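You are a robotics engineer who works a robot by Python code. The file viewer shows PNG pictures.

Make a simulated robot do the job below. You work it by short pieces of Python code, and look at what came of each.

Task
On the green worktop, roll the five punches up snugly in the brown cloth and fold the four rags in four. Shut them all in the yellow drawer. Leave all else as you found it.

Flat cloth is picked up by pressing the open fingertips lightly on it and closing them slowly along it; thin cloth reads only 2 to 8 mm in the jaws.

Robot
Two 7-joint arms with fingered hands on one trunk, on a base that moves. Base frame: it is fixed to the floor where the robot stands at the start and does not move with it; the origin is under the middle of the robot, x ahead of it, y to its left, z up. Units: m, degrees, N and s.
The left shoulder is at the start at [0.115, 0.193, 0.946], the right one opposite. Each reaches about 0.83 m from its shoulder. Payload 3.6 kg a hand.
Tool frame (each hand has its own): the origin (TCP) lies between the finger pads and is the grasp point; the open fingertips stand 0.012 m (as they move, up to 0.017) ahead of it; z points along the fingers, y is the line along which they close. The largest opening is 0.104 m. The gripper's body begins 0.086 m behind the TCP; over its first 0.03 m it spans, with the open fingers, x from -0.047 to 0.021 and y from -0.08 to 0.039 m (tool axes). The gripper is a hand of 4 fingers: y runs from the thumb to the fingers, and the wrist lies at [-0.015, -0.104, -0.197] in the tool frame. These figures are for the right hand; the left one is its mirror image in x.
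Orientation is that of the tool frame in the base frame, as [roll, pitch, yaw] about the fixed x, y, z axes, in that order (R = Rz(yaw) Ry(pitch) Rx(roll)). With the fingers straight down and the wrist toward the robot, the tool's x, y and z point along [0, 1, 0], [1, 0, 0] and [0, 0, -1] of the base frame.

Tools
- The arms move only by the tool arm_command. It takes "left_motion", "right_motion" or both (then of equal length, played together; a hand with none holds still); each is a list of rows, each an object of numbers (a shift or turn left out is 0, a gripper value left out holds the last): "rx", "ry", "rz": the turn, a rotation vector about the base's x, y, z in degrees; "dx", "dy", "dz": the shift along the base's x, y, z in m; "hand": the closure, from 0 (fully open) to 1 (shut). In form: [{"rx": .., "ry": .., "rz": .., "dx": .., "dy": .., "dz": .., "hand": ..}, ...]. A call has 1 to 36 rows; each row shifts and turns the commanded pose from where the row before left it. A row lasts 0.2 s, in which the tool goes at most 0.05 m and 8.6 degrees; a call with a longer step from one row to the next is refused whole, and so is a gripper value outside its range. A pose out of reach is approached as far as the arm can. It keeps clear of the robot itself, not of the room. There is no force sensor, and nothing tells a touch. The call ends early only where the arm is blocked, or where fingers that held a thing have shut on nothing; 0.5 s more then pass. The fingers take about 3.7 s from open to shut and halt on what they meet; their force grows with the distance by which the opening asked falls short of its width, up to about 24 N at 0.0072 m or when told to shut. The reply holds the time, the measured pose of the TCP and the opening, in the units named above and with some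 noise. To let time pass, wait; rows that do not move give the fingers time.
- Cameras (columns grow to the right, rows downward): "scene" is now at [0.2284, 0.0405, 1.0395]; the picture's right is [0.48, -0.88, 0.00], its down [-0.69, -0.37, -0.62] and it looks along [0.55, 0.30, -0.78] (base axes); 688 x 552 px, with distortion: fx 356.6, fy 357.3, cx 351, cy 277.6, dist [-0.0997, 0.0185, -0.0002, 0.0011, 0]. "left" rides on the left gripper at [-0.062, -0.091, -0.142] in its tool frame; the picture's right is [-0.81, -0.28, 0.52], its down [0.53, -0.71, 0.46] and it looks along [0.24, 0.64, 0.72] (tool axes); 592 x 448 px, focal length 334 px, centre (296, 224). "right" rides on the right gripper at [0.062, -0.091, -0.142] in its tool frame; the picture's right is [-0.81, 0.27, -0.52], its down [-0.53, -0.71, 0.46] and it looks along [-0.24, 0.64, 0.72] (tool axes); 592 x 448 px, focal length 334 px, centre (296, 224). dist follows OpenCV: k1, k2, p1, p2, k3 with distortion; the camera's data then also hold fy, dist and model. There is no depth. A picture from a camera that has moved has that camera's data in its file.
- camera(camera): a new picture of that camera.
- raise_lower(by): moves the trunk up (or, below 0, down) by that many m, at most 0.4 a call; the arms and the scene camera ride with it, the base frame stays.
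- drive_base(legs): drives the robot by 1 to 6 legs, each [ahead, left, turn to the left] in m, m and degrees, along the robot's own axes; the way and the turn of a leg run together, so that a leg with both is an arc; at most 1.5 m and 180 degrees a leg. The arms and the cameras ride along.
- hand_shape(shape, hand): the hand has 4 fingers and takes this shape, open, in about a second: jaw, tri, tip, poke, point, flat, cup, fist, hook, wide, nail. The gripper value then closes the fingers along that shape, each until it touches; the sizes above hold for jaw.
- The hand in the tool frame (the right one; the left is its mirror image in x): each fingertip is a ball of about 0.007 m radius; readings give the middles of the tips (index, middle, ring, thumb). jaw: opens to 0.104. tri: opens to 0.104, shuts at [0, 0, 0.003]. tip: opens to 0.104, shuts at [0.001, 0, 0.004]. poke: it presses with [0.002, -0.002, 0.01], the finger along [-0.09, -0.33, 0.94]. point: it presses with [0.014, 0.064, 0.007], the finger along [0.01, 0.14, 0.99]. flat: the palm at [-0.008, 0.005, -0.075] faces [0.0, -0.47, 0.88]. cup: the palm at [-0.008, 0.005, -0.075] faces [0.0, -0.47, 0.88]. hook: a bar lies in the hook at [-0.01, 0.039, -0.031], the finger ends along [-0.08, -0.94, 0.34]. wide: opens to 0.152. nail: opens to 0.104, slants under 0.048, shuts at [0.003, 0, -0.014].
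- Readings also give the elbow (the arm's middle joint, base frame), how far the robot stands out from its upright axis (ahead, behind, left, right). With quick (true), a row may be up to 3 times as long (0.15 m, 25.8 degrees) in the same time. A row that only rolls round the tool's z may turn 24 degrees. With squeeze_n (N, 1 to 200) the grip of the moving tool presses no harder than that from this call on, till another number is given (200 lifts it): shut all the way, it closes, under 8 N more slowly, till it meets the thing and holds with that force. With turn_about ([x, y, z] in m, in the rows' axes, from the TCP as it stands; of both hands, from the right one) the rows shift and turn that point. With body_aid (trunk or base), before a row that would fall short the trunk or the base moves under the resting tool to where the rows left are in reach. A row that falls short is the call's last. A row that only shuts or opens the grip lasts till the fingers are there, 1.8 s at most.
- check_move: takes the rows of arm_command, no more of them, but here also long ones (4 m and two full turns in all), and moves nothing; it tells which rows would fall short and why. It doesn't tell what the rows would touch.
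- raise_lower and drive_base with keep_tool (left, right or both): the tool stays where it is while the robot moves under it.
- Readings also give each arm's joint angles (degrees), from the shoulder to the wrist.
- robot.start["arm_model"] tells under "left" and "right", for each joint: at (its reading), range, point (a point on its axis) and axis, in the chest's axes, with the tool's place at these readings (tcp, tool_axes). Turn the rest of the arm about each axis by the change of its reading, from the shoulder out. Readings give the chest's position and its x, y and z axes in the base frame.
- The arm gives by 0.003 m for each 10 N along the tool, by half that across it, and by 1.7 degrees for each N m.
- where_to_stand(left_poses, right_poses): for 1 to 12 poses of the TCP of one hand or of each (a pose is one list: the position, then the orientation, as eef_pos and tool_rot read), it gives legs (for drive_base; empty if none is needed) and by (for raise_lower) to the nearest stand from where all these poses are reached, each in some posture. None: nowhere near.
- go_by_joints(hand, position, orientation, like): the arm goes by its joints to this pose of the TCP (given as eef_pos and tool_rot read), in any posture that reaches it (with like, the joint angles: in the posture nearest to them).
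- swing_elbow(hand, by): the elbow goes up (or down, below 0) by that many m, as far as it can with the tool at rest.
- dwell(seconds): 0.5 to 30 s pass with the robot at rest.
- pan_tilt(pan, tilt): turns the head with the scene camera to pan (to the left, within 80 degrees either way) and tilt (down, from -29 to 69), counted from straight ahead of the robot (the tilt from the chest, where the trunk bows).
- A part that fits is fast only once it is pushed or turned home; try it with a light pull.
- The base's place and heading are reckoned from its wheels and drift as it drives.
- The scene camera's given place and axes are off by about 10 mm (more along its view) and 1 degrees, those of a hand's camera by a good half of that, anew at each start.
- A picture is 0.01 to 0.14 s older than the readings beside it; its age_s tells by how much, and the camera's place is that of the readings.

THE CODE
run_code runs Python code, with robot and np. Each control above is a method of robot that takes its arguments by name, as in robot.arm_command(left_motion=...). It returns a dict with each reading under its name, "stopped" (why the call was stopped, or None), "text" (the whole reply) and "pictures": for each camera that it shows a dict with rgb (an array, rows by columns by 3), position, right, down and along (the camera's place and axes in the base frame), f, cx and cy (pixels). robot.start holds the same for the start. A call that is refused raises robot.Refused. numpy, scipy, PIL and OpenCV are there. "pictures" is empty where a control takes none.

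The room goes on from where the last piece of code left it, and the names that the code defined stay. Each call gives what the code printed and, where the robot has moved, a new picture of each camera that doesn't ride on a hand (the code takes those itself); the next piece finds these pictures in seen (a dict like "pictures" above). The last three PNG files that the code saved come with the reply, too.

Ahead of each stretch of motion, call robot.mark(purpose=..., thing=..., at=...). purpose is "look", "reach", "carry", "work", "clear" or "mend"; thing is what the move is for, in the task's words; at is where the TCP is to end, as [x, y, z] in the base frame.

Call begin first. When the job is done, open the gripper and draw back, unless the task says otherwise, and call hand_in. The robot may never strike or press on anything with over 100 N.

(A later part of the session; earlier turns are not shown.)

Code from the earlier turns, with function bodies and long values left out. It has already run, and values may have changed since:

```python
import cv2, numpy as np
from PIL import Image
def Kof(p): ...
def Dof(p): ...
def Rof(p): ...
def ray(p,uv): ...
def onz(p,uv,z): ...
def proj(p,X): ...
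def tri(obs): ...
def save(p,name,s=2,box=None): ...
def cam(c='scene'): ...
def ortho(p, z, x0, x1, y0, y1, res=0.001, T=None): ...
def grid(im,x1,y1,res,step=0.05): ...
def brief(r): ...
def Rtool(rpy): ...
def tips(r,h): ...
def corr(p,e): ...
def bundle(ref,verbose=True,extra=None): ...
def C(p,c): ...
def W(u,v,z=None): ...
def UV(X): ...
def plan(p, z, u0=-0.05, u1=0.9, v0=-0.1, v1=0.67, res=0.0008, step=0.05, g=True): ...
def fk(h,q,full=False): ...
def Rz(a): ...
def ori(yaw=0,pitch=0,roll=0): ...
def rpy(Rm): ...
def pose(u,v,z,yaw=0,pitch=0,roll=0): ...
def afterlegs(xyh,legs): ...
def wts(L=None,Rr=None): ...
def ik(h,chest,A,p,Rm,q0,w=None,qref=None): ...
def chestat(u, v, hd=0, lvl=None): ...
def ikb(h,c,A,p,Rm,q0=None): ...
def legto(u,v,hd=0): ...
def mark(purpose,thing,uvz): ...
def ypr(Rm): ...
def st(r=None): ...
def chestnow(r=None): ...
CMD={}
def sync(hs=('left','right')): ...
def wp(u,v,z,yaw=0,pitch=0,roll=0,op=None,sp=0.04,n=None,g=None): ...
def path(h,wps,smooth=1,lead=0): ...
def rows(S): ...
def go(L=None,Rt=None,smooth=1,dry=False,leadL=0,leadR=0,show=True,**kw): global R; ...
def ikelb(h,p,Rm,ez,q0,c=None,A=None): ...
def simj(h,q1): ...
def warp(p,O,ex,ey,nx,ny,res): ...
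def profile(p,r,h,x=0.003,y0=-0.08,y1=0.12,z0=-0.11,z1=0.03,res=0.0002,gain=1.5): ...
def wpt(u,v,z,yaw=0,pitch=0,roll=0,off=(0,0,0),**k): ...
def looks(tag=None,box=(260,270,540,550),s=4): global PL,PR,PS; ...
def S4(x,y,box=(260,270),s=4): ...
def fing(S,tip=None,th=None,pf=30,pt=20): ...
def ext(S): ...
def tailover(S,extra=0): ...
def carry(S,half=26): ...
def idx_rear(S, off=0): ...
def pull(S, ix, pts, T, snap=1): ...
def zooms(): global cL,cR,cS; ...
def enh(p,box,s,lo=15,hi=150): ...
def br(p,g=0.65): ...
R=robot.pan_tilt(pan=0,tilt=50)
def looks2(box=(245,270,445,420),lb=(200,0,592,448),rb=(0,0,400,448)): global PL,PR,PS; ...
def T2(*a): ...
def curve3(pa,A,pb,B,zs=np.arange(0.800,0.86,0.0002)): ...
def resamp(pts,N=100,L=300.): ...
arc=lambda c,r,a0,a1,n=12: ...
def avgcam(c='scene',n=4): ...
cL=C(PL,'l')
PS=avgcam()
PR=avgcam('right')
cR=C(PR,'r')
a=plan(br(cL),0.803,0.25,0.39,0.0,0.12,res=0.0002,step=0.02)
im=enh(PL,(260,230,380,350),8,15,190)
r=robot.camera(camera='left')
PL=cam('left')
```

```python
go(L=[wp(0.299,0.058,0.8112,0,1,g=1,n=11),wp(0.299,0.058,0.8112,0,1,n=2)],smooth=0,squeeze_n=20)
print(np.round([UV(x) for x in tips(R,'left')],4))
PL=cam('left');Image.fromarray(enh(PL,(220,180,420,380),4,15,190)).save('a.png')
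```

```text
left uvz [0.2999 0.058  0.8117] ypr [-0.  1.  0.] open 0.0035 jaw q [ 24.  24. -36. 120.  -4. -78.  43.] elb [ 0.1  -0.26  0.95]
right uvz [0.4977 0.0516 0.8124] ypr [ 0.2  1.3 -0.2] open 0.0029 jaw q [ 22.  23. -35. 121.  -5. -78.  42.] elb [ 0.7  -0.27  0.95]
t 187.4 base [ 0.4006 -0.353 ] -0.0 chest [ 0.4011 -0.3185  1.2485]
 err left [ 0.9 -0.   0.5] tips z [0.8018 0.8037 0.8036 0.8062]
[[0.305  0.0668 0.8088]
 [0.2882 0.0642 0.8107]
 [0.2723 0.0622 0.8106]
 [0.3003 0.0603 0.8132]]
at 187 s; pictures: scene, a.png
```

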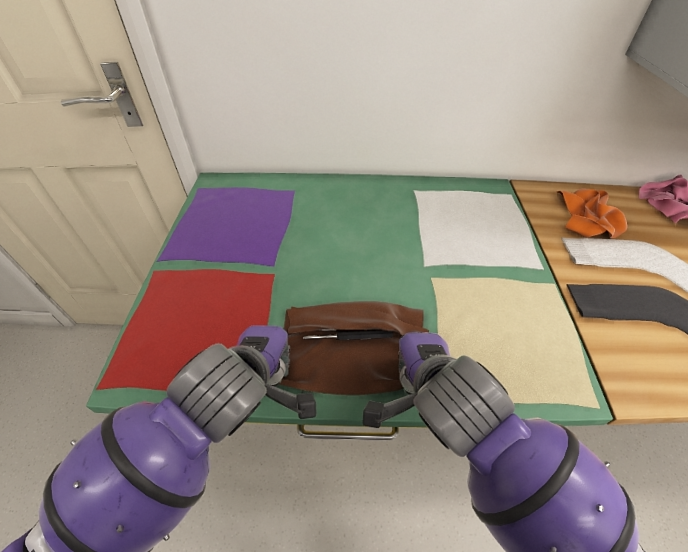

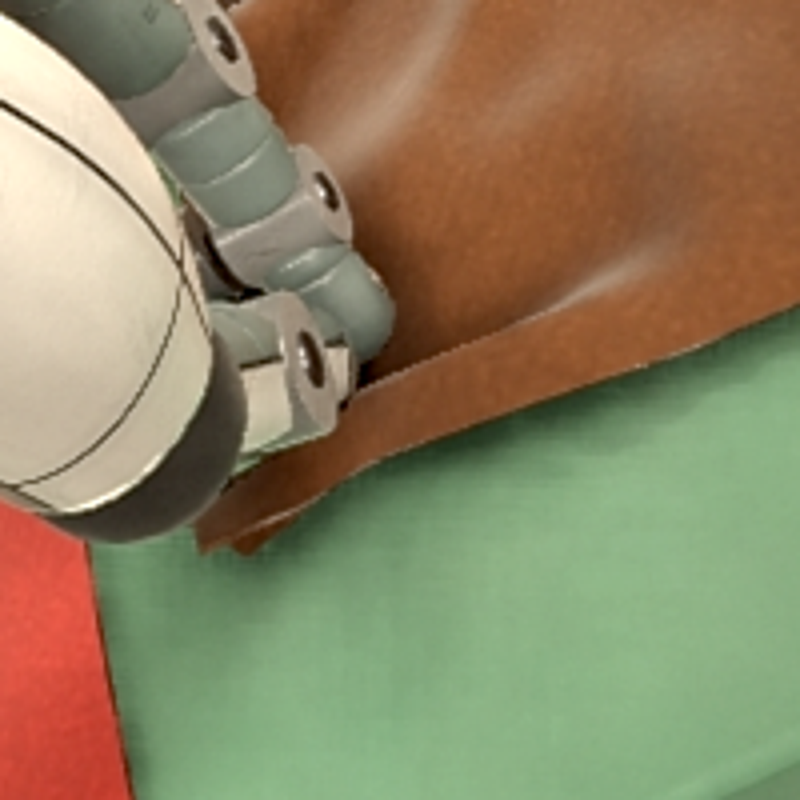

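```python
mark('mend','near left corner of the brown cloth',(0.299,0.066,0.813))
go(L=[wp(0.299,0.058,0.818,0,0.5,op=0.012,n=3),wp(0.299,0.054,0.828,0,0.5,op=0.03,n=3),wp(0.299,0.052,0.824,0,0.5,op=0.04,n=3)],squeeze_n=20)
print(np.round([UV(x) for x in tips(R,'left')],4))
PL=avgcam('left');cL=C(PL,'l');Image.fromarray(enh(PL,(220,180,420,380),4,15,190)).save('a.png')
Image.fromarray(plan(br(cL),0.804,0.25,0.39,0.0,0.12,res=0.0002,step=0.02)).save('b.png')
```

```text
left uvz [0.2998 0.0517 0.8234] ypr [-0.   0.4 -0.1] open 0.0397 jaw q [ 24.  24. -35. 123.  -3. -82.  42.] elb [ 0.1  -0.26  0.95]
right uvz [0.4977 0.0516 0.8124] ypr [ 0.2  1.3 -0.2] open 0.0029 jaw q [ 22.  23. -35. 121.  -5. -78.  42.] elb [ 0.7  -0.27  0.95]
t 190.1 base [ 0.4006 -0.353 ] -0.0 chest [ 0.4011 -0.3184  1.2485]
 err left [ 0.8 -0.3 -0.6] tips z [0.8129 0.8122 0.8154 0.8132]
[[0.3046 0.079  0.8199]
 [0.2892 0.0789 0.8192]
 [0.2718 0.0785 0.8224]
 [0.2992 0.0231 0.8202]]
at 190 s; pictures: scene, a.png, b.png
```

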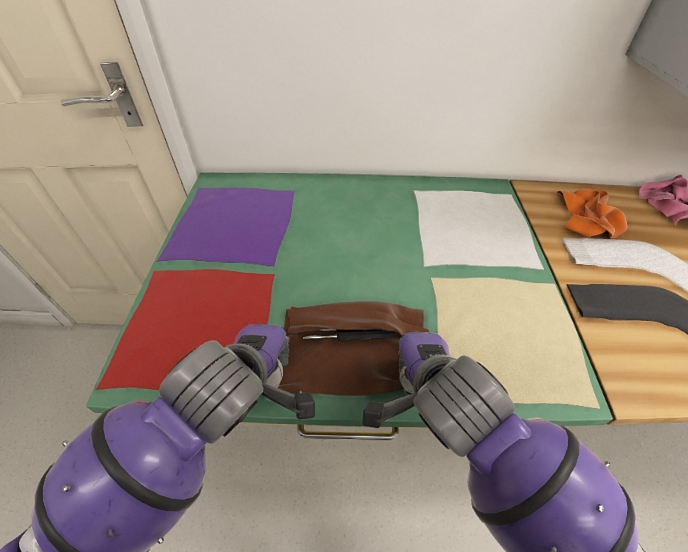

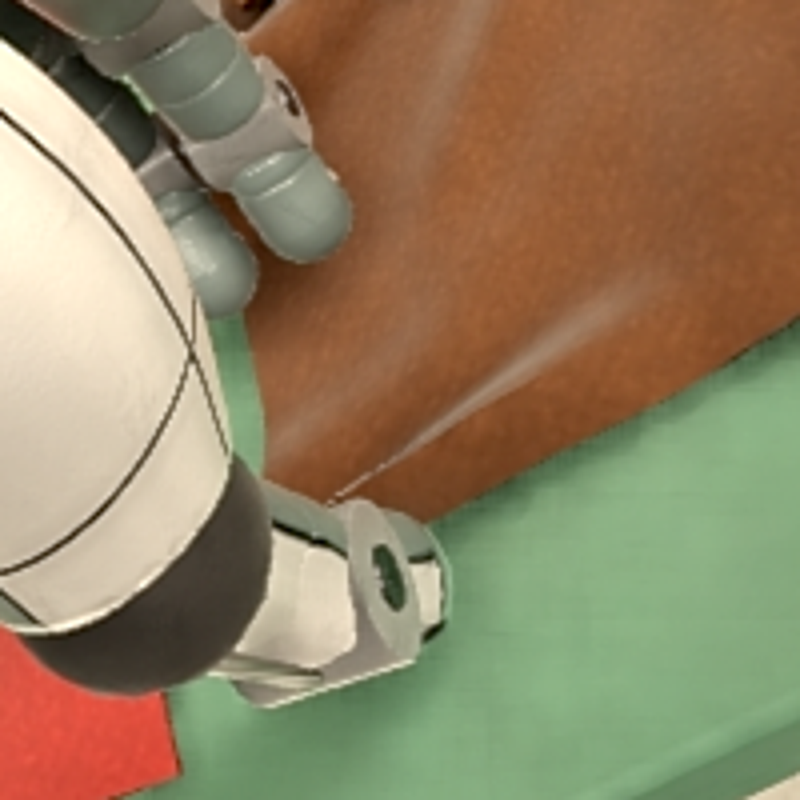

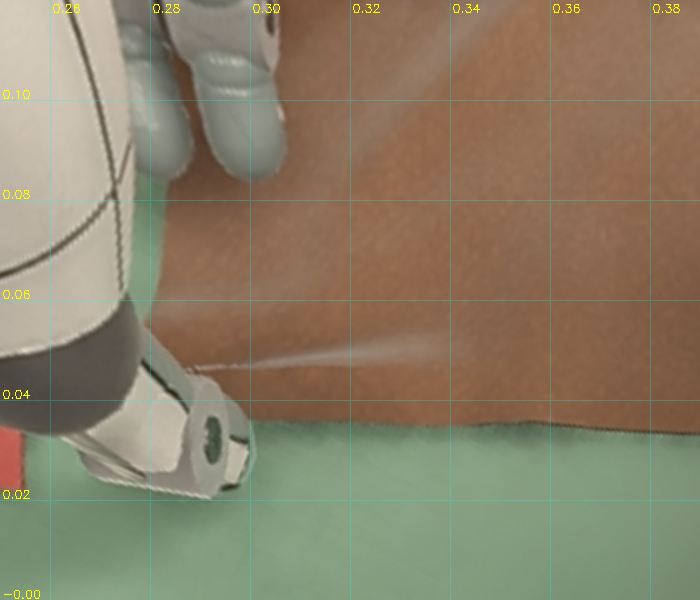

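```python
go(L=[wp(0.305,0.051,0.8138,0,2.5,n=3),wp(0.305,0.053,0.8136,0,2.5,n=1),wp(0.305,0.076,0.8136,0,2.5,n=5)],squeeze_n=20)
print(np.round([UV(x) for x in tips(R,'left')],4))
PL=avgcam('left');cL=C(PL,'l');Image.fromarray(enh(PL,(220,180,420,380),4,15,190)).save('a.png')
Image.fromarray(plan(br(cL),0.804,0.25,0.39,0.0,0.14,res=0.0002,step=0.02)).save('b.png')
```

```text
left uvz [0.3055 0.0758 0.8132] ypr [-0.   2.2 -0.1] open 0.04 jaw q [ 26.  23. -36. 117.  -4. -77.  43.] elb [ 0.1  -0.25  0.95]
right uvz [0.4978 0.0517 0.8123] ypr [ 0.2  1.3 -0.2] open 0.0029 jaw q [ 22.  23. -35. 121.  -5. -78.  42.] elb [ 0.7  -0.27  0.95]
t 192.1 base [ 0.4006 -0.353 ] -0.0 chest [ 0.4012 -0.3182  1.2482]
 err left [ 0.5 -0.2 -0.4] tips z [0.8035 0.8029 0.8061 0.8021]
[[0.3103 0.1032 0.8105]
 [0.2949 0.1031 0.8099]
 [0.2775 0.1026 0.8131]
 [0.3049 0.0473 0.8091]]
at 192 s; pictures: scene, a.png, b.png
```

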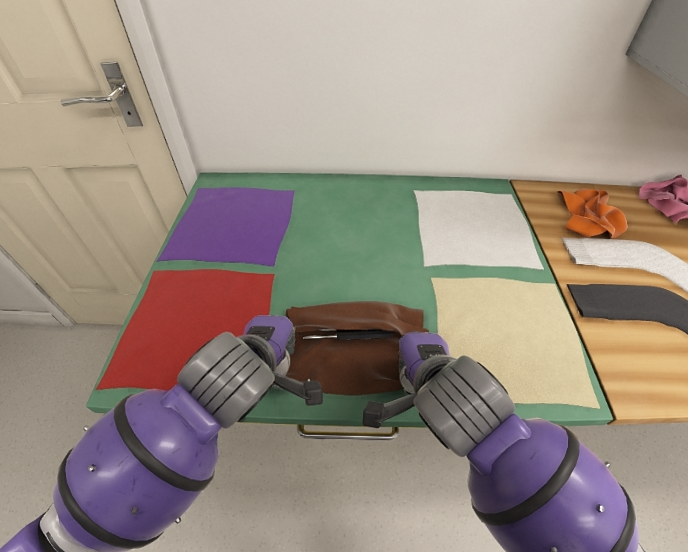

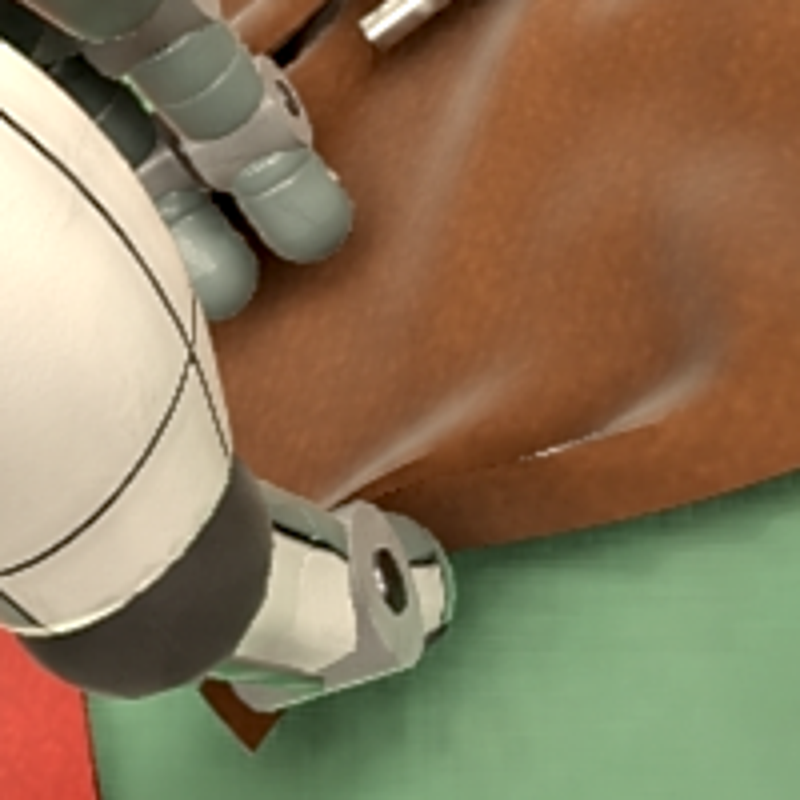

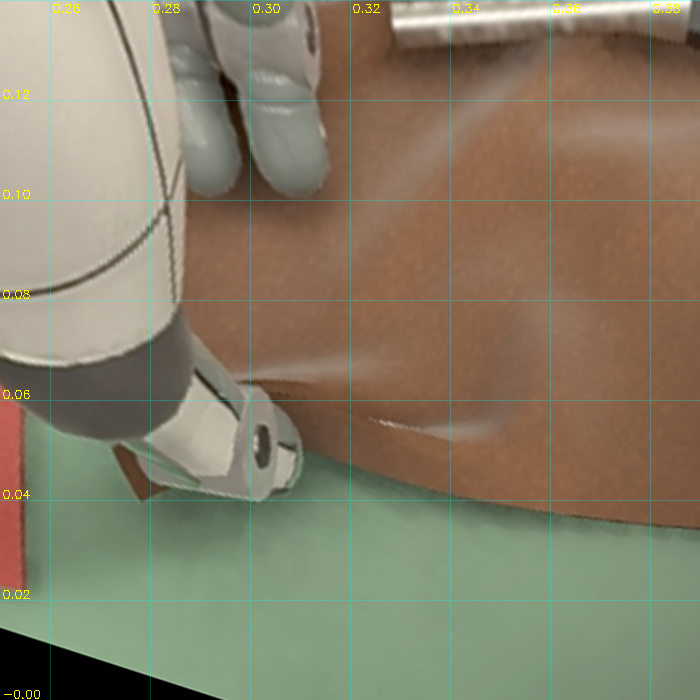

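```python
go(L=[wp(0.305,0.072,0.8130,0,1,g=1,n=11),wp(0.305,0.072,0.8130,0,1,n=2)],smooth=0,squeeze_n=20)
print(np.round([UV(x) for x in tips(R,'left')],4),R['left_fingertips'])
PL=avgcam('left');cL=C(PL,'l');Image.fromarray(enh(PL,(220,180,420,380),4,15,190)).save('a.png')
```

```text
left uvz [0.3057 0.0721 0.8123] ypr [-0.   0.8 -0.1] open 0.0061 jaw q [ 26.  23. -36. 117.  -3. -79.  42.] elb [ 0.1  -0.25  0.95]
right uvz [0.4978 0.0516 0.8124] ypr [ 0.2  1.3 -0.2] open 0.0029 jaw q [ 22.  23. -35. 121.  -5. -78.  42.] elb [ 0.7  -0.27  0.95]
t 195.2 base [ 0.4006 -0.353 ] -0.0 chest [ 0.4011 -0.3183  1.2482]
 err left [ 0.7  0.1 -0.7] tips z [0.8016 0.8028 0.8051 0.8039]
[[0.3099 0.0819 0.8086]
 [0.2943 0.0804 0.8098]
 [0.278  0.0772 0.8121]
 [0.3064 0.0676 0.8109]] [[-0.0042, 0.0098, 0.0038], [0.0114, 0.0083, 0.0026], [0.0277, 0.0051, 0.0003], [-0.0007, -0.0045, 0.0013]]
at 195 s; pictures: scene, a.png
```

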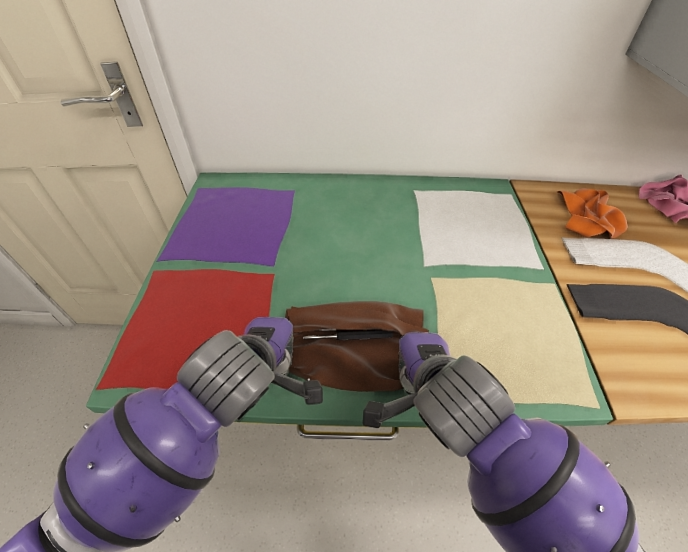

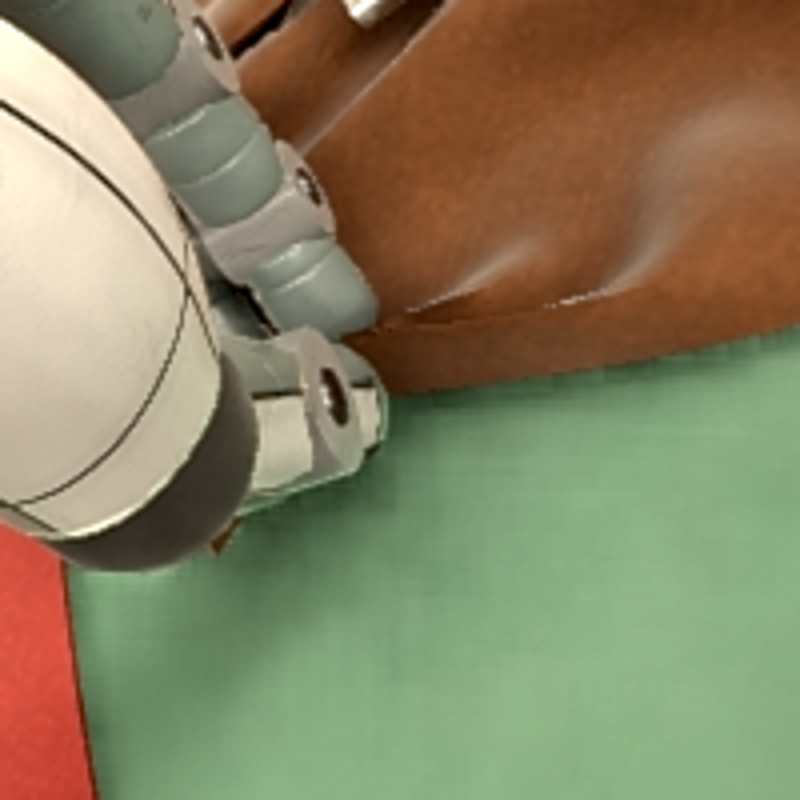

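```python
CMD['right'][2]=1.0;CMD['left'][2]=1.0
for z,pt in ((0.885,-15),(0.94,-15),(0.94,-22)):
    print(z,pt,np.round(ikelb('left',W(0.318,0.16,z),ori(0,pt),1.03,np.array(R['left_joint angles']))[0]))
mark('mend','near end of the brown cloth',(0.515,0.118,0.878))
go(L=[wp(0.308,0.076,0.835,0,-2,n=4),wp(0.314,0.098,0.865,0,-8,n=4),wp(0.317,0.120,0.878,0,-14,n=3)],
   Rt=[wp(0.502,0.064,0.835,0,-2,n=4),wp(0.510,0.094,0.865,0,-8,n=4),wp(0.515,0.118,0.878,0,-14,n=3)],squeeze_n=20)
looks2(box=(235,250,455,410))
```

```text
0.885 -15 [ 62.  22. -46.  97.  29. -93.  45.]
0.94 -15 [  62.   18.  -38.  100.   27. -104.   40.]
0.94 -22 [  63.   12.  -32.   93.   26. -110.   34.]
left uvz [0.3179 0.1208 0.8769] ypr [ -0.2 -14.2   0. ] open 0.0017 jaw q [  46.   14.  -31.  106.   14. -101.   34.] elb [ 0.15 -0.15  0.98]
right uvz [0.5143 0.1185 0.8793] ypr [  0.3 -14.3  -0.4] open 0.0029 jaw q [  44.   18.  -27.  109.   17. -101.   32.] elb [ 0.67 -0.15  0.98]
t 197.9 base [ 0.4006 -0.353 ] -0.0 chest [ 0.4011 -0.3182  1.2482]
 err left [ 0.9  0.8 -1.1] tips z [0.8638 0.8651 0.8689 0.8699]
 err right [-0.7  0.5  1.3] tips z [0.866  0.8684 0.8701 0.8717]
at 200 s; pictures: scene, a.png, b.png
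```

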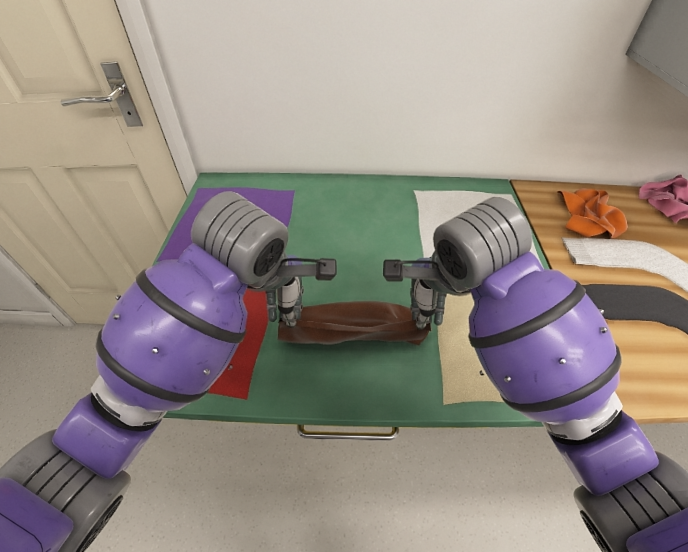

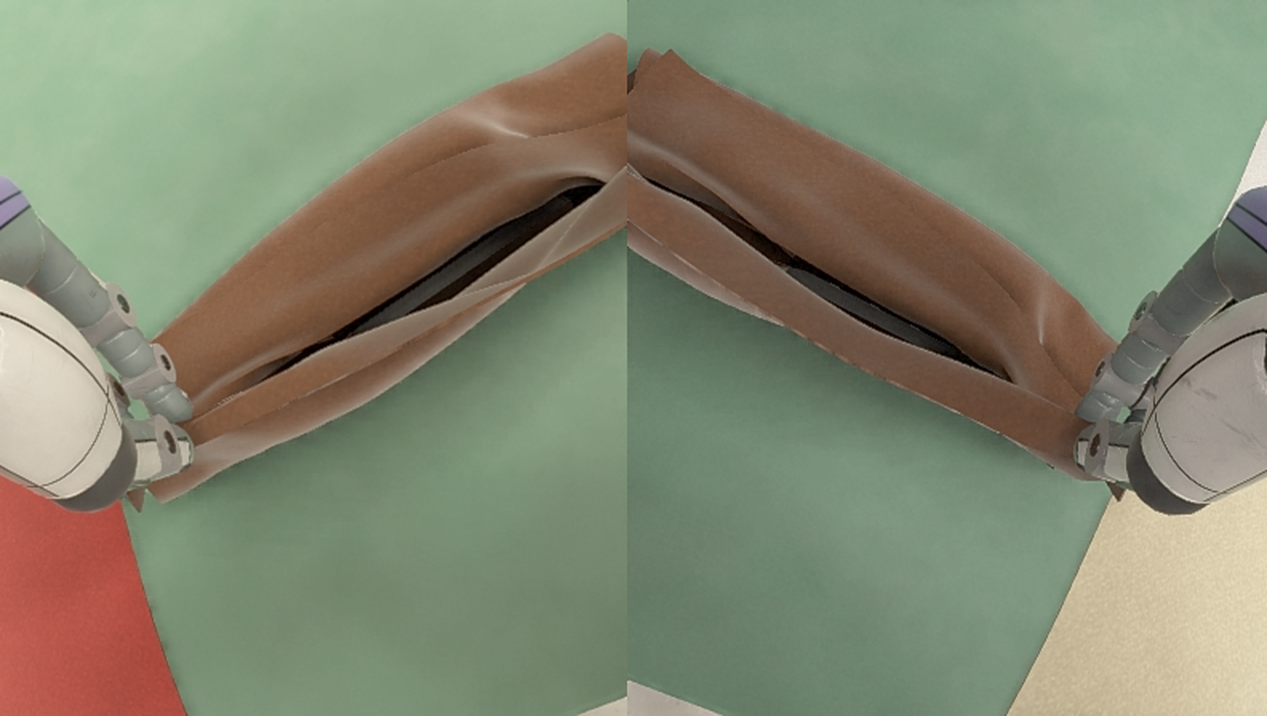

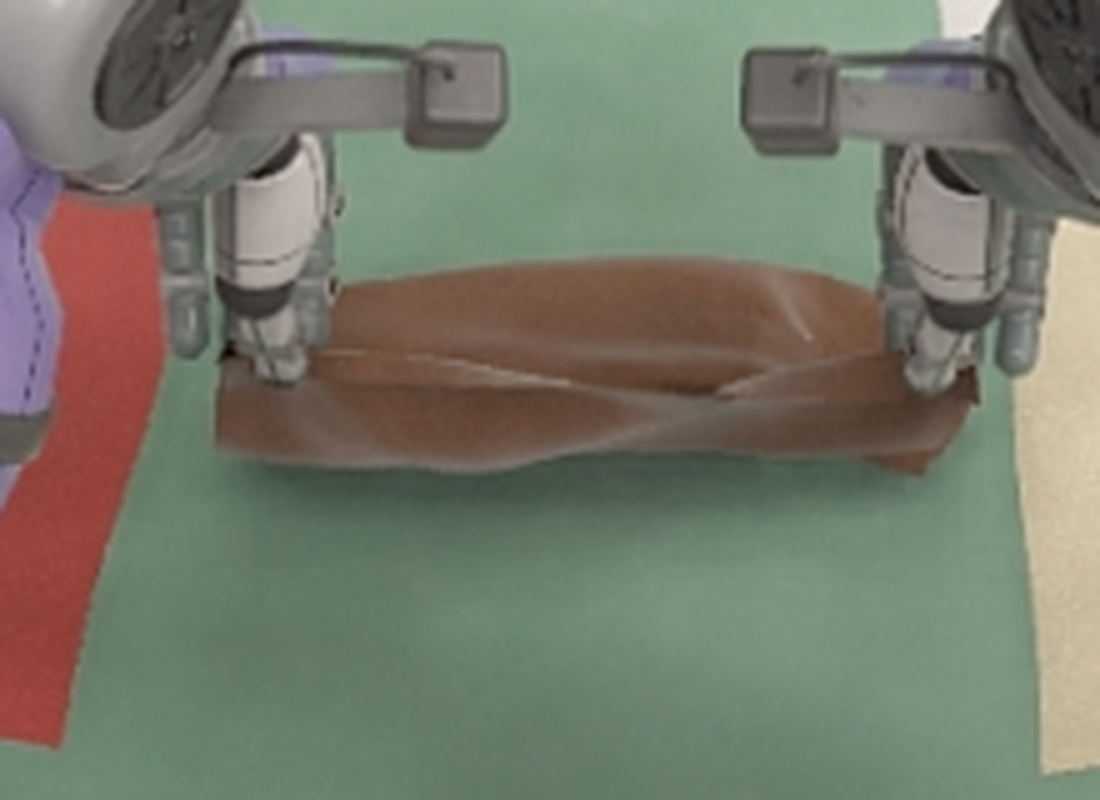

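```python
mark('mend','near end of the brown cloth',(0.515,0.155,0.915))
go(L=[wp(0.317,0.157,0.915,0,-15,n=8)],Rt=[wp(0.515,0.155,0.915,0,-15,n=8)],squeeze_n=20)
looks2(box=(235,230,455,390))
```

```text
left uvz [0.3181 0.1574 0.9139] ypr [ -0.2 -15.2  -0. ] open 0.0017 jaw q [  56.   13.  -31.   99.   18. -104.   33.] elb [ 0.15 -0.1   1.  ]
right uvz [0.5145 0.1556 0.916 ] ypr [  0.3 -15.3  -0.4] open 0.0029 jaw q [  53.   15.  -26.  102.   19. -104.   29.] elb [ 0.66 -0.11  1.  ]
t 203.2 base [ 0.4006 -0.353 ] -0.0 chest [ 0.401  -0.318   1.2479]
 err left [ 1.1  0.4 -1.1] tips z [0.9006 0.902  0.9059 0.907 ]
 err right [-0.5  0.6  1. ] tips z [0.9025 0.9058 0.9068 0.9084]
at 204 s; pictures: scene, a.png, b.png
```

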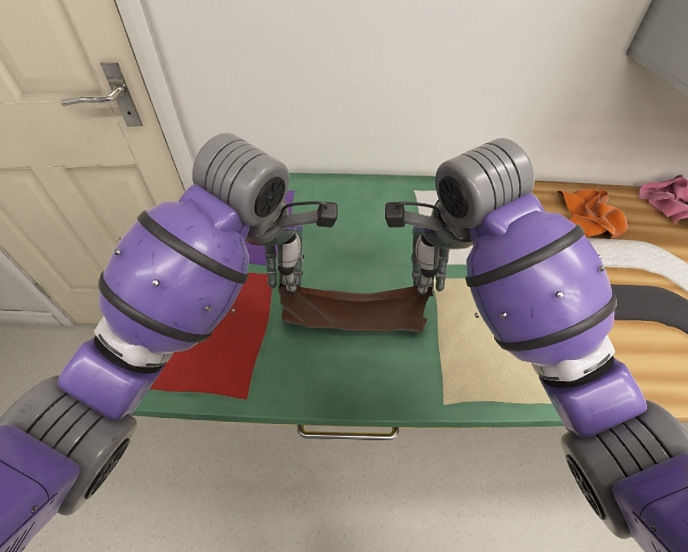

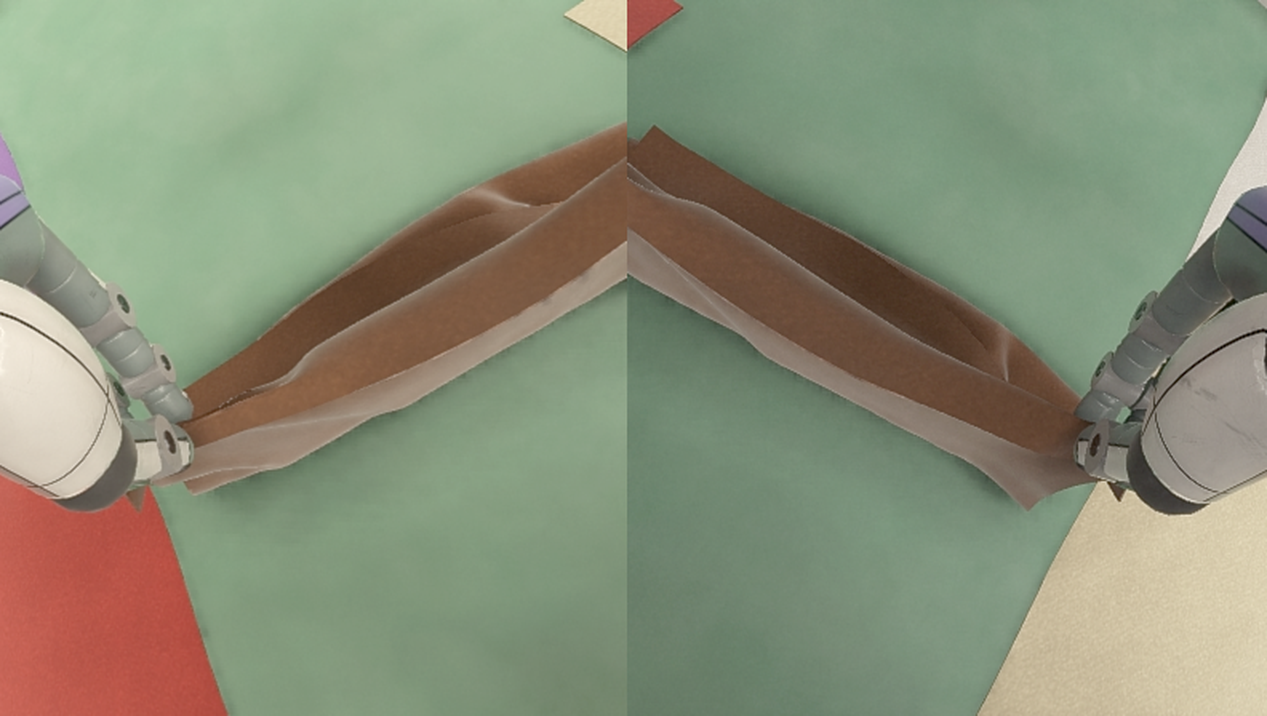

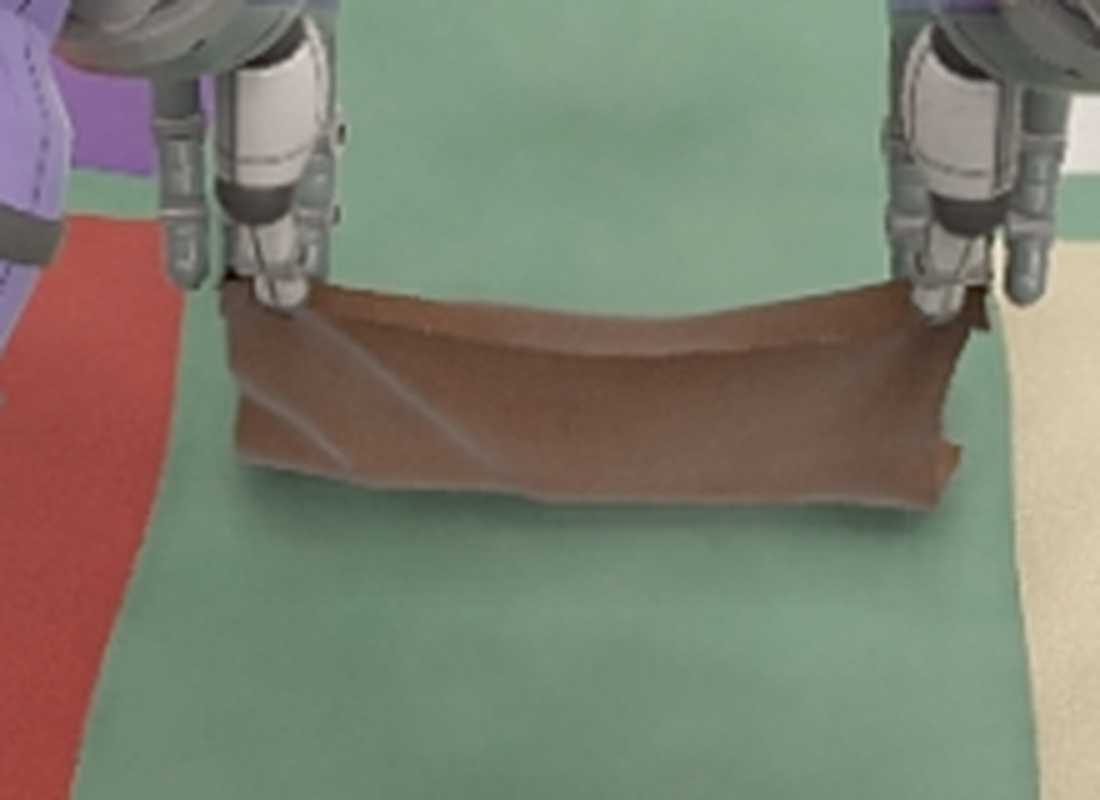

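```python
def both(z=0.812,u0=0.26,u1=0.58,v0=0.12,v1=0.30,res=0.0003,name='c.png',lo=15,hi=170):
    o=[]
    for c in (cL,cR):
        q=dict(c);q['rgb']=(np.clip((c['rgb'].astype(float)-lo)/(hi-lo),0,1)**0.7*255).astype(np.uint8)
        o.append(plan(q,z,u0,u1,v0,v1,res=res,step=0.02))
    Image.fromarray(np.vstack(o)).save(name)
both()
```

```text
at 204 s; pictures: c.png
```

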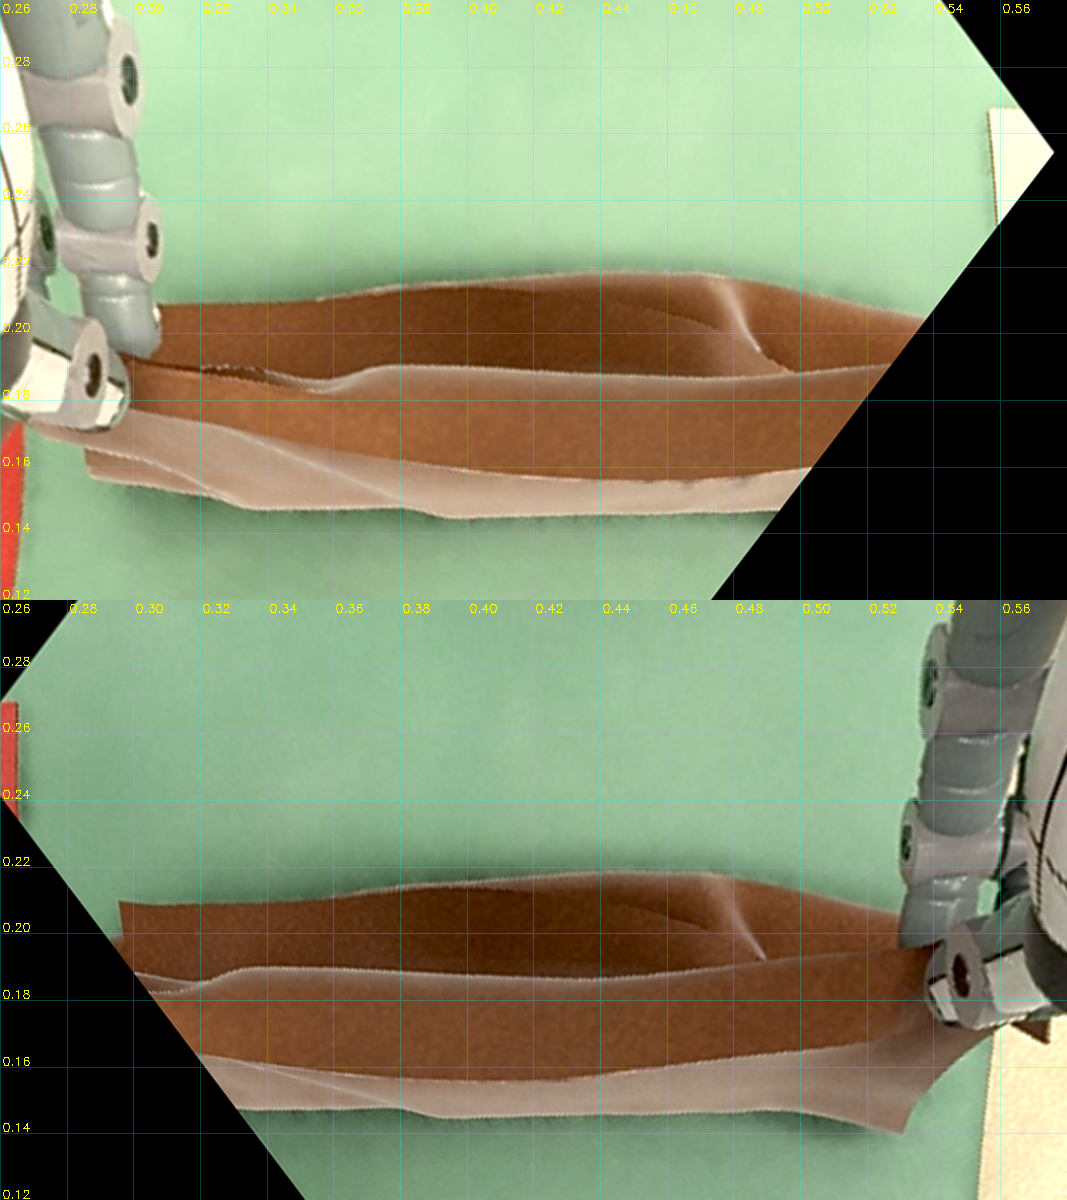

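```python
mark('mend','near end of the brown cloth',(0.515,0.178,0.938))
go(L=[wp(0.317,0.180,0.938,0,-15,n=6)],Rt=[wp(0.515,0.178,0.938,0,-15,n=6)],squeeze_n=20)
looks2(box=(235,210,455,370));both(v0=0.14,v1=0.30)
```

```text
left uvz [0.3186 0.1799 0.9369] ypr [ -0.2 -15.2   0.1] open 0.0017 jaw q [  62.   14.  -34.   95.   22. -103.   34.] elb [ 0.15 -0.08  1.03]
right uvz [0.515  0.1783 0.9387] ypr [  0.4 -15.3  -0.5] open 0.0029 jaw q [  58.   14.  -26.   97.   20. -105.   28.] elb [ 0.66 -0.09  1.02]
t 205.6 base [ 0.4006 -0.353 ] -0.0 chest [ 0.4012 -0.3183  1.2483]
 err left [ 1.6 -0.1 -1.1] tips z [0.9237 0.925  0.9289 0.93  ]
 err right [-0.   0.3  0.7] tips z [0.9252 0.9285 0.9294 0.9311]
at 208 s; pictures: scene, a.png, b.png, c.png
```

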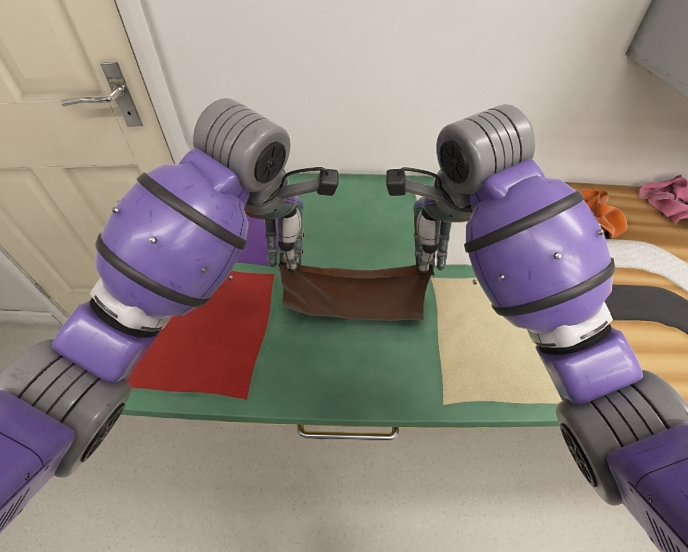

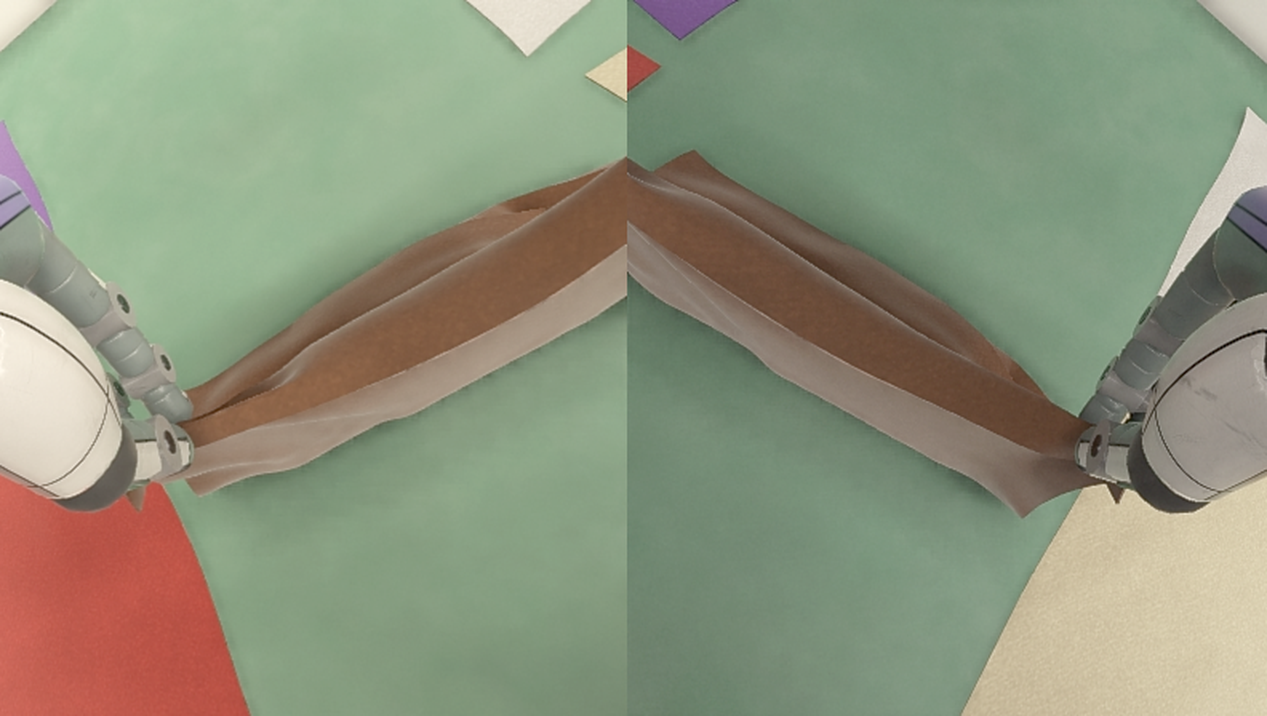

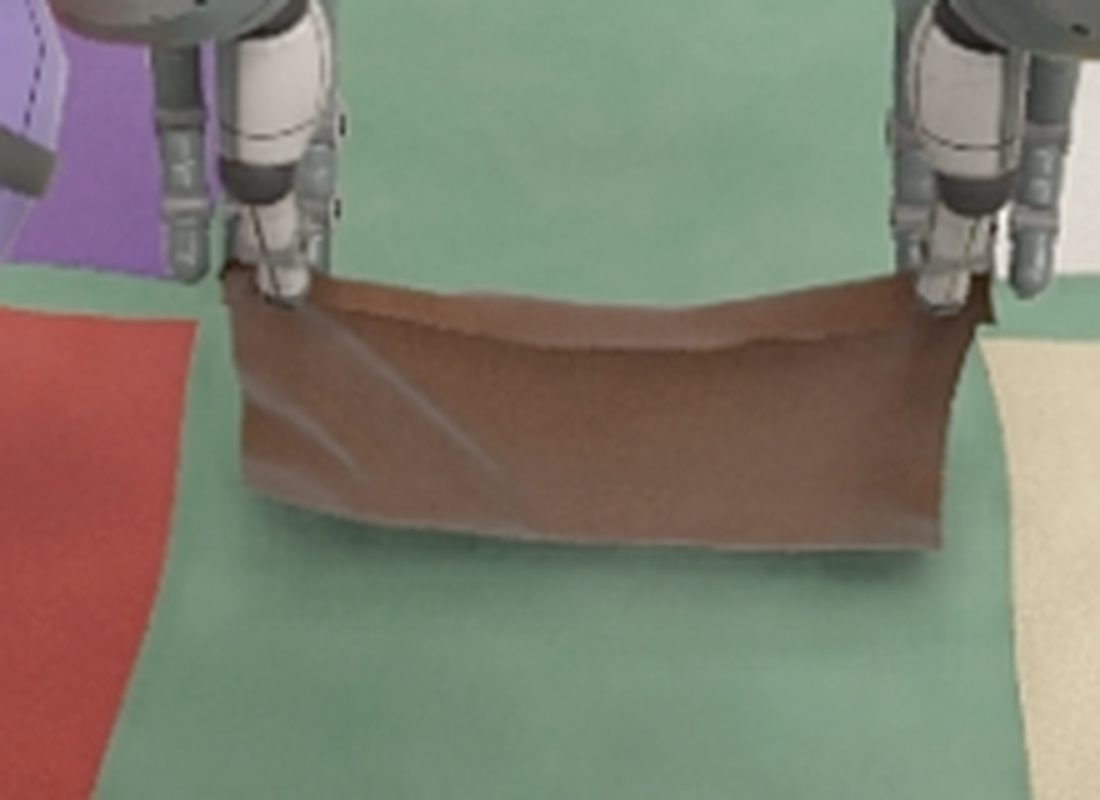

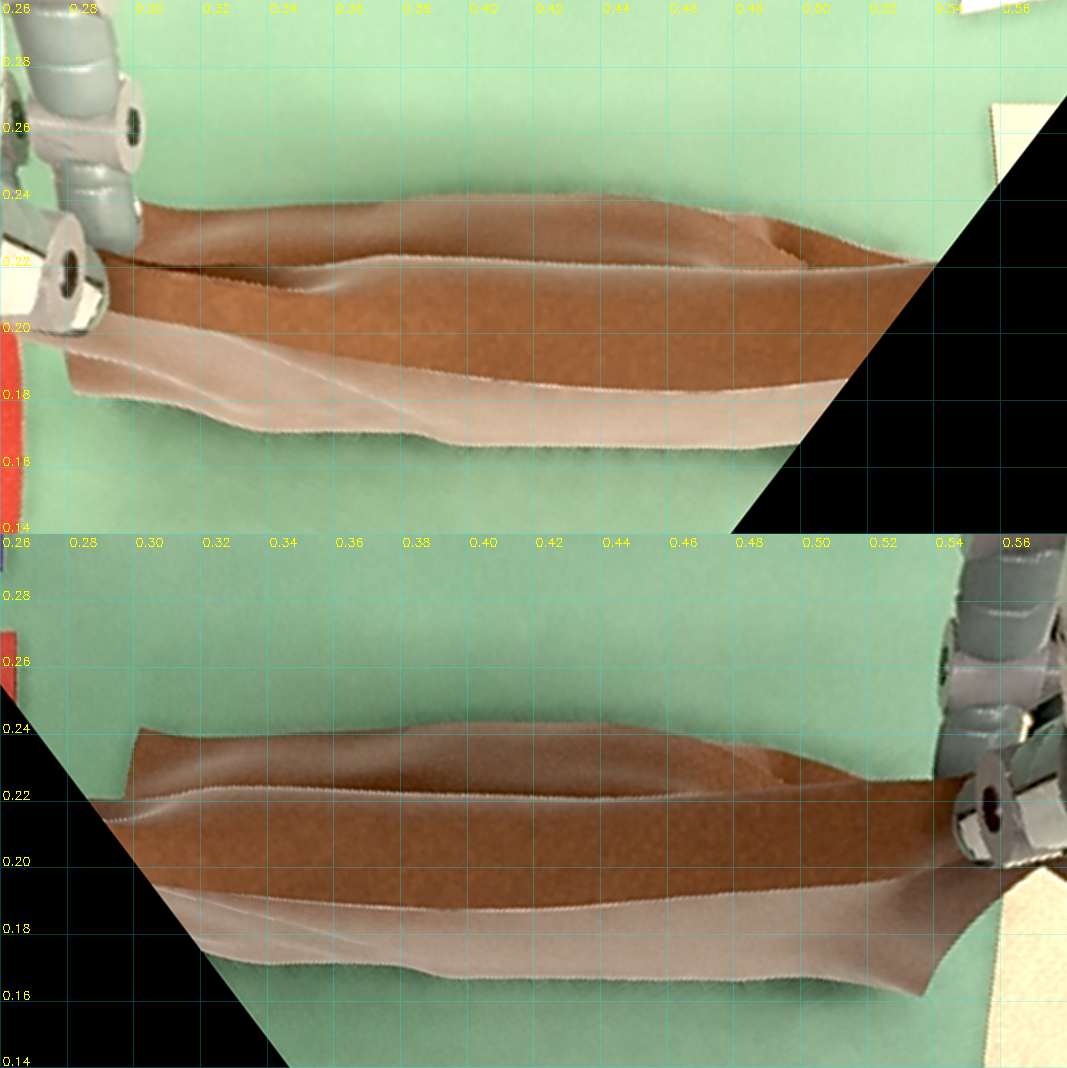

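```python
mark('mend','near end of the brown cloth',(0.513,0.048,0.815))
go(L=[wp(0.317,0.120,0.912,0,-12,n=4),wp(0.316,0.068,0.872,0,-6,n=4),wp(0.315,0.044,0.836,0,-1,n=3),wp(0.315,0.050,0.8155,0,0.5,n=3)],
   Rt=[wp(0.515,0.119,0.912,0,-12,n=4),wp(0.514,0.067,0.872,0,-6,n=4),wp(0.513,0.043,0.836,0,-1,n=3),wp(0.513,0.048,0.8155,0,0.5,n=3)],squeeze_n=20)
looks2(box=(235,260,455,420));both(v0=0.0,v1=0.2)
```

```text
left uvz [0.3162 0.0501 0.8144] ypr [-0.2  0.3  0.1] open 0.0017 jaw q [ 28.  27. -43. 121.  -3. -81.  50.] elb [ 0.08 -0.24  0.96]
right uvz [0.5132 0.0487 0.816 ] ypr [ 0.3  0.1 -0.3] open 0.0006 jaw q [ 21.  25. -33. 123.  -2. -79.  41.] elb [ 0.71 -0.27  0.95]
t 210.9 base [ 0.4006 -0.353 ] -0.0 chest [ 0.4011 -0.3184  1.2485]
 err left [ 1.2  0.1 -1.1] tips z [0.8034 0.8038 0.807  0.8068]
 err right [0.2 0.7 0.5] tips z [0.8049 0.8053 0.808  0.8084]
at 211 s; pictures: scene, a.png, b.png, c.png
```

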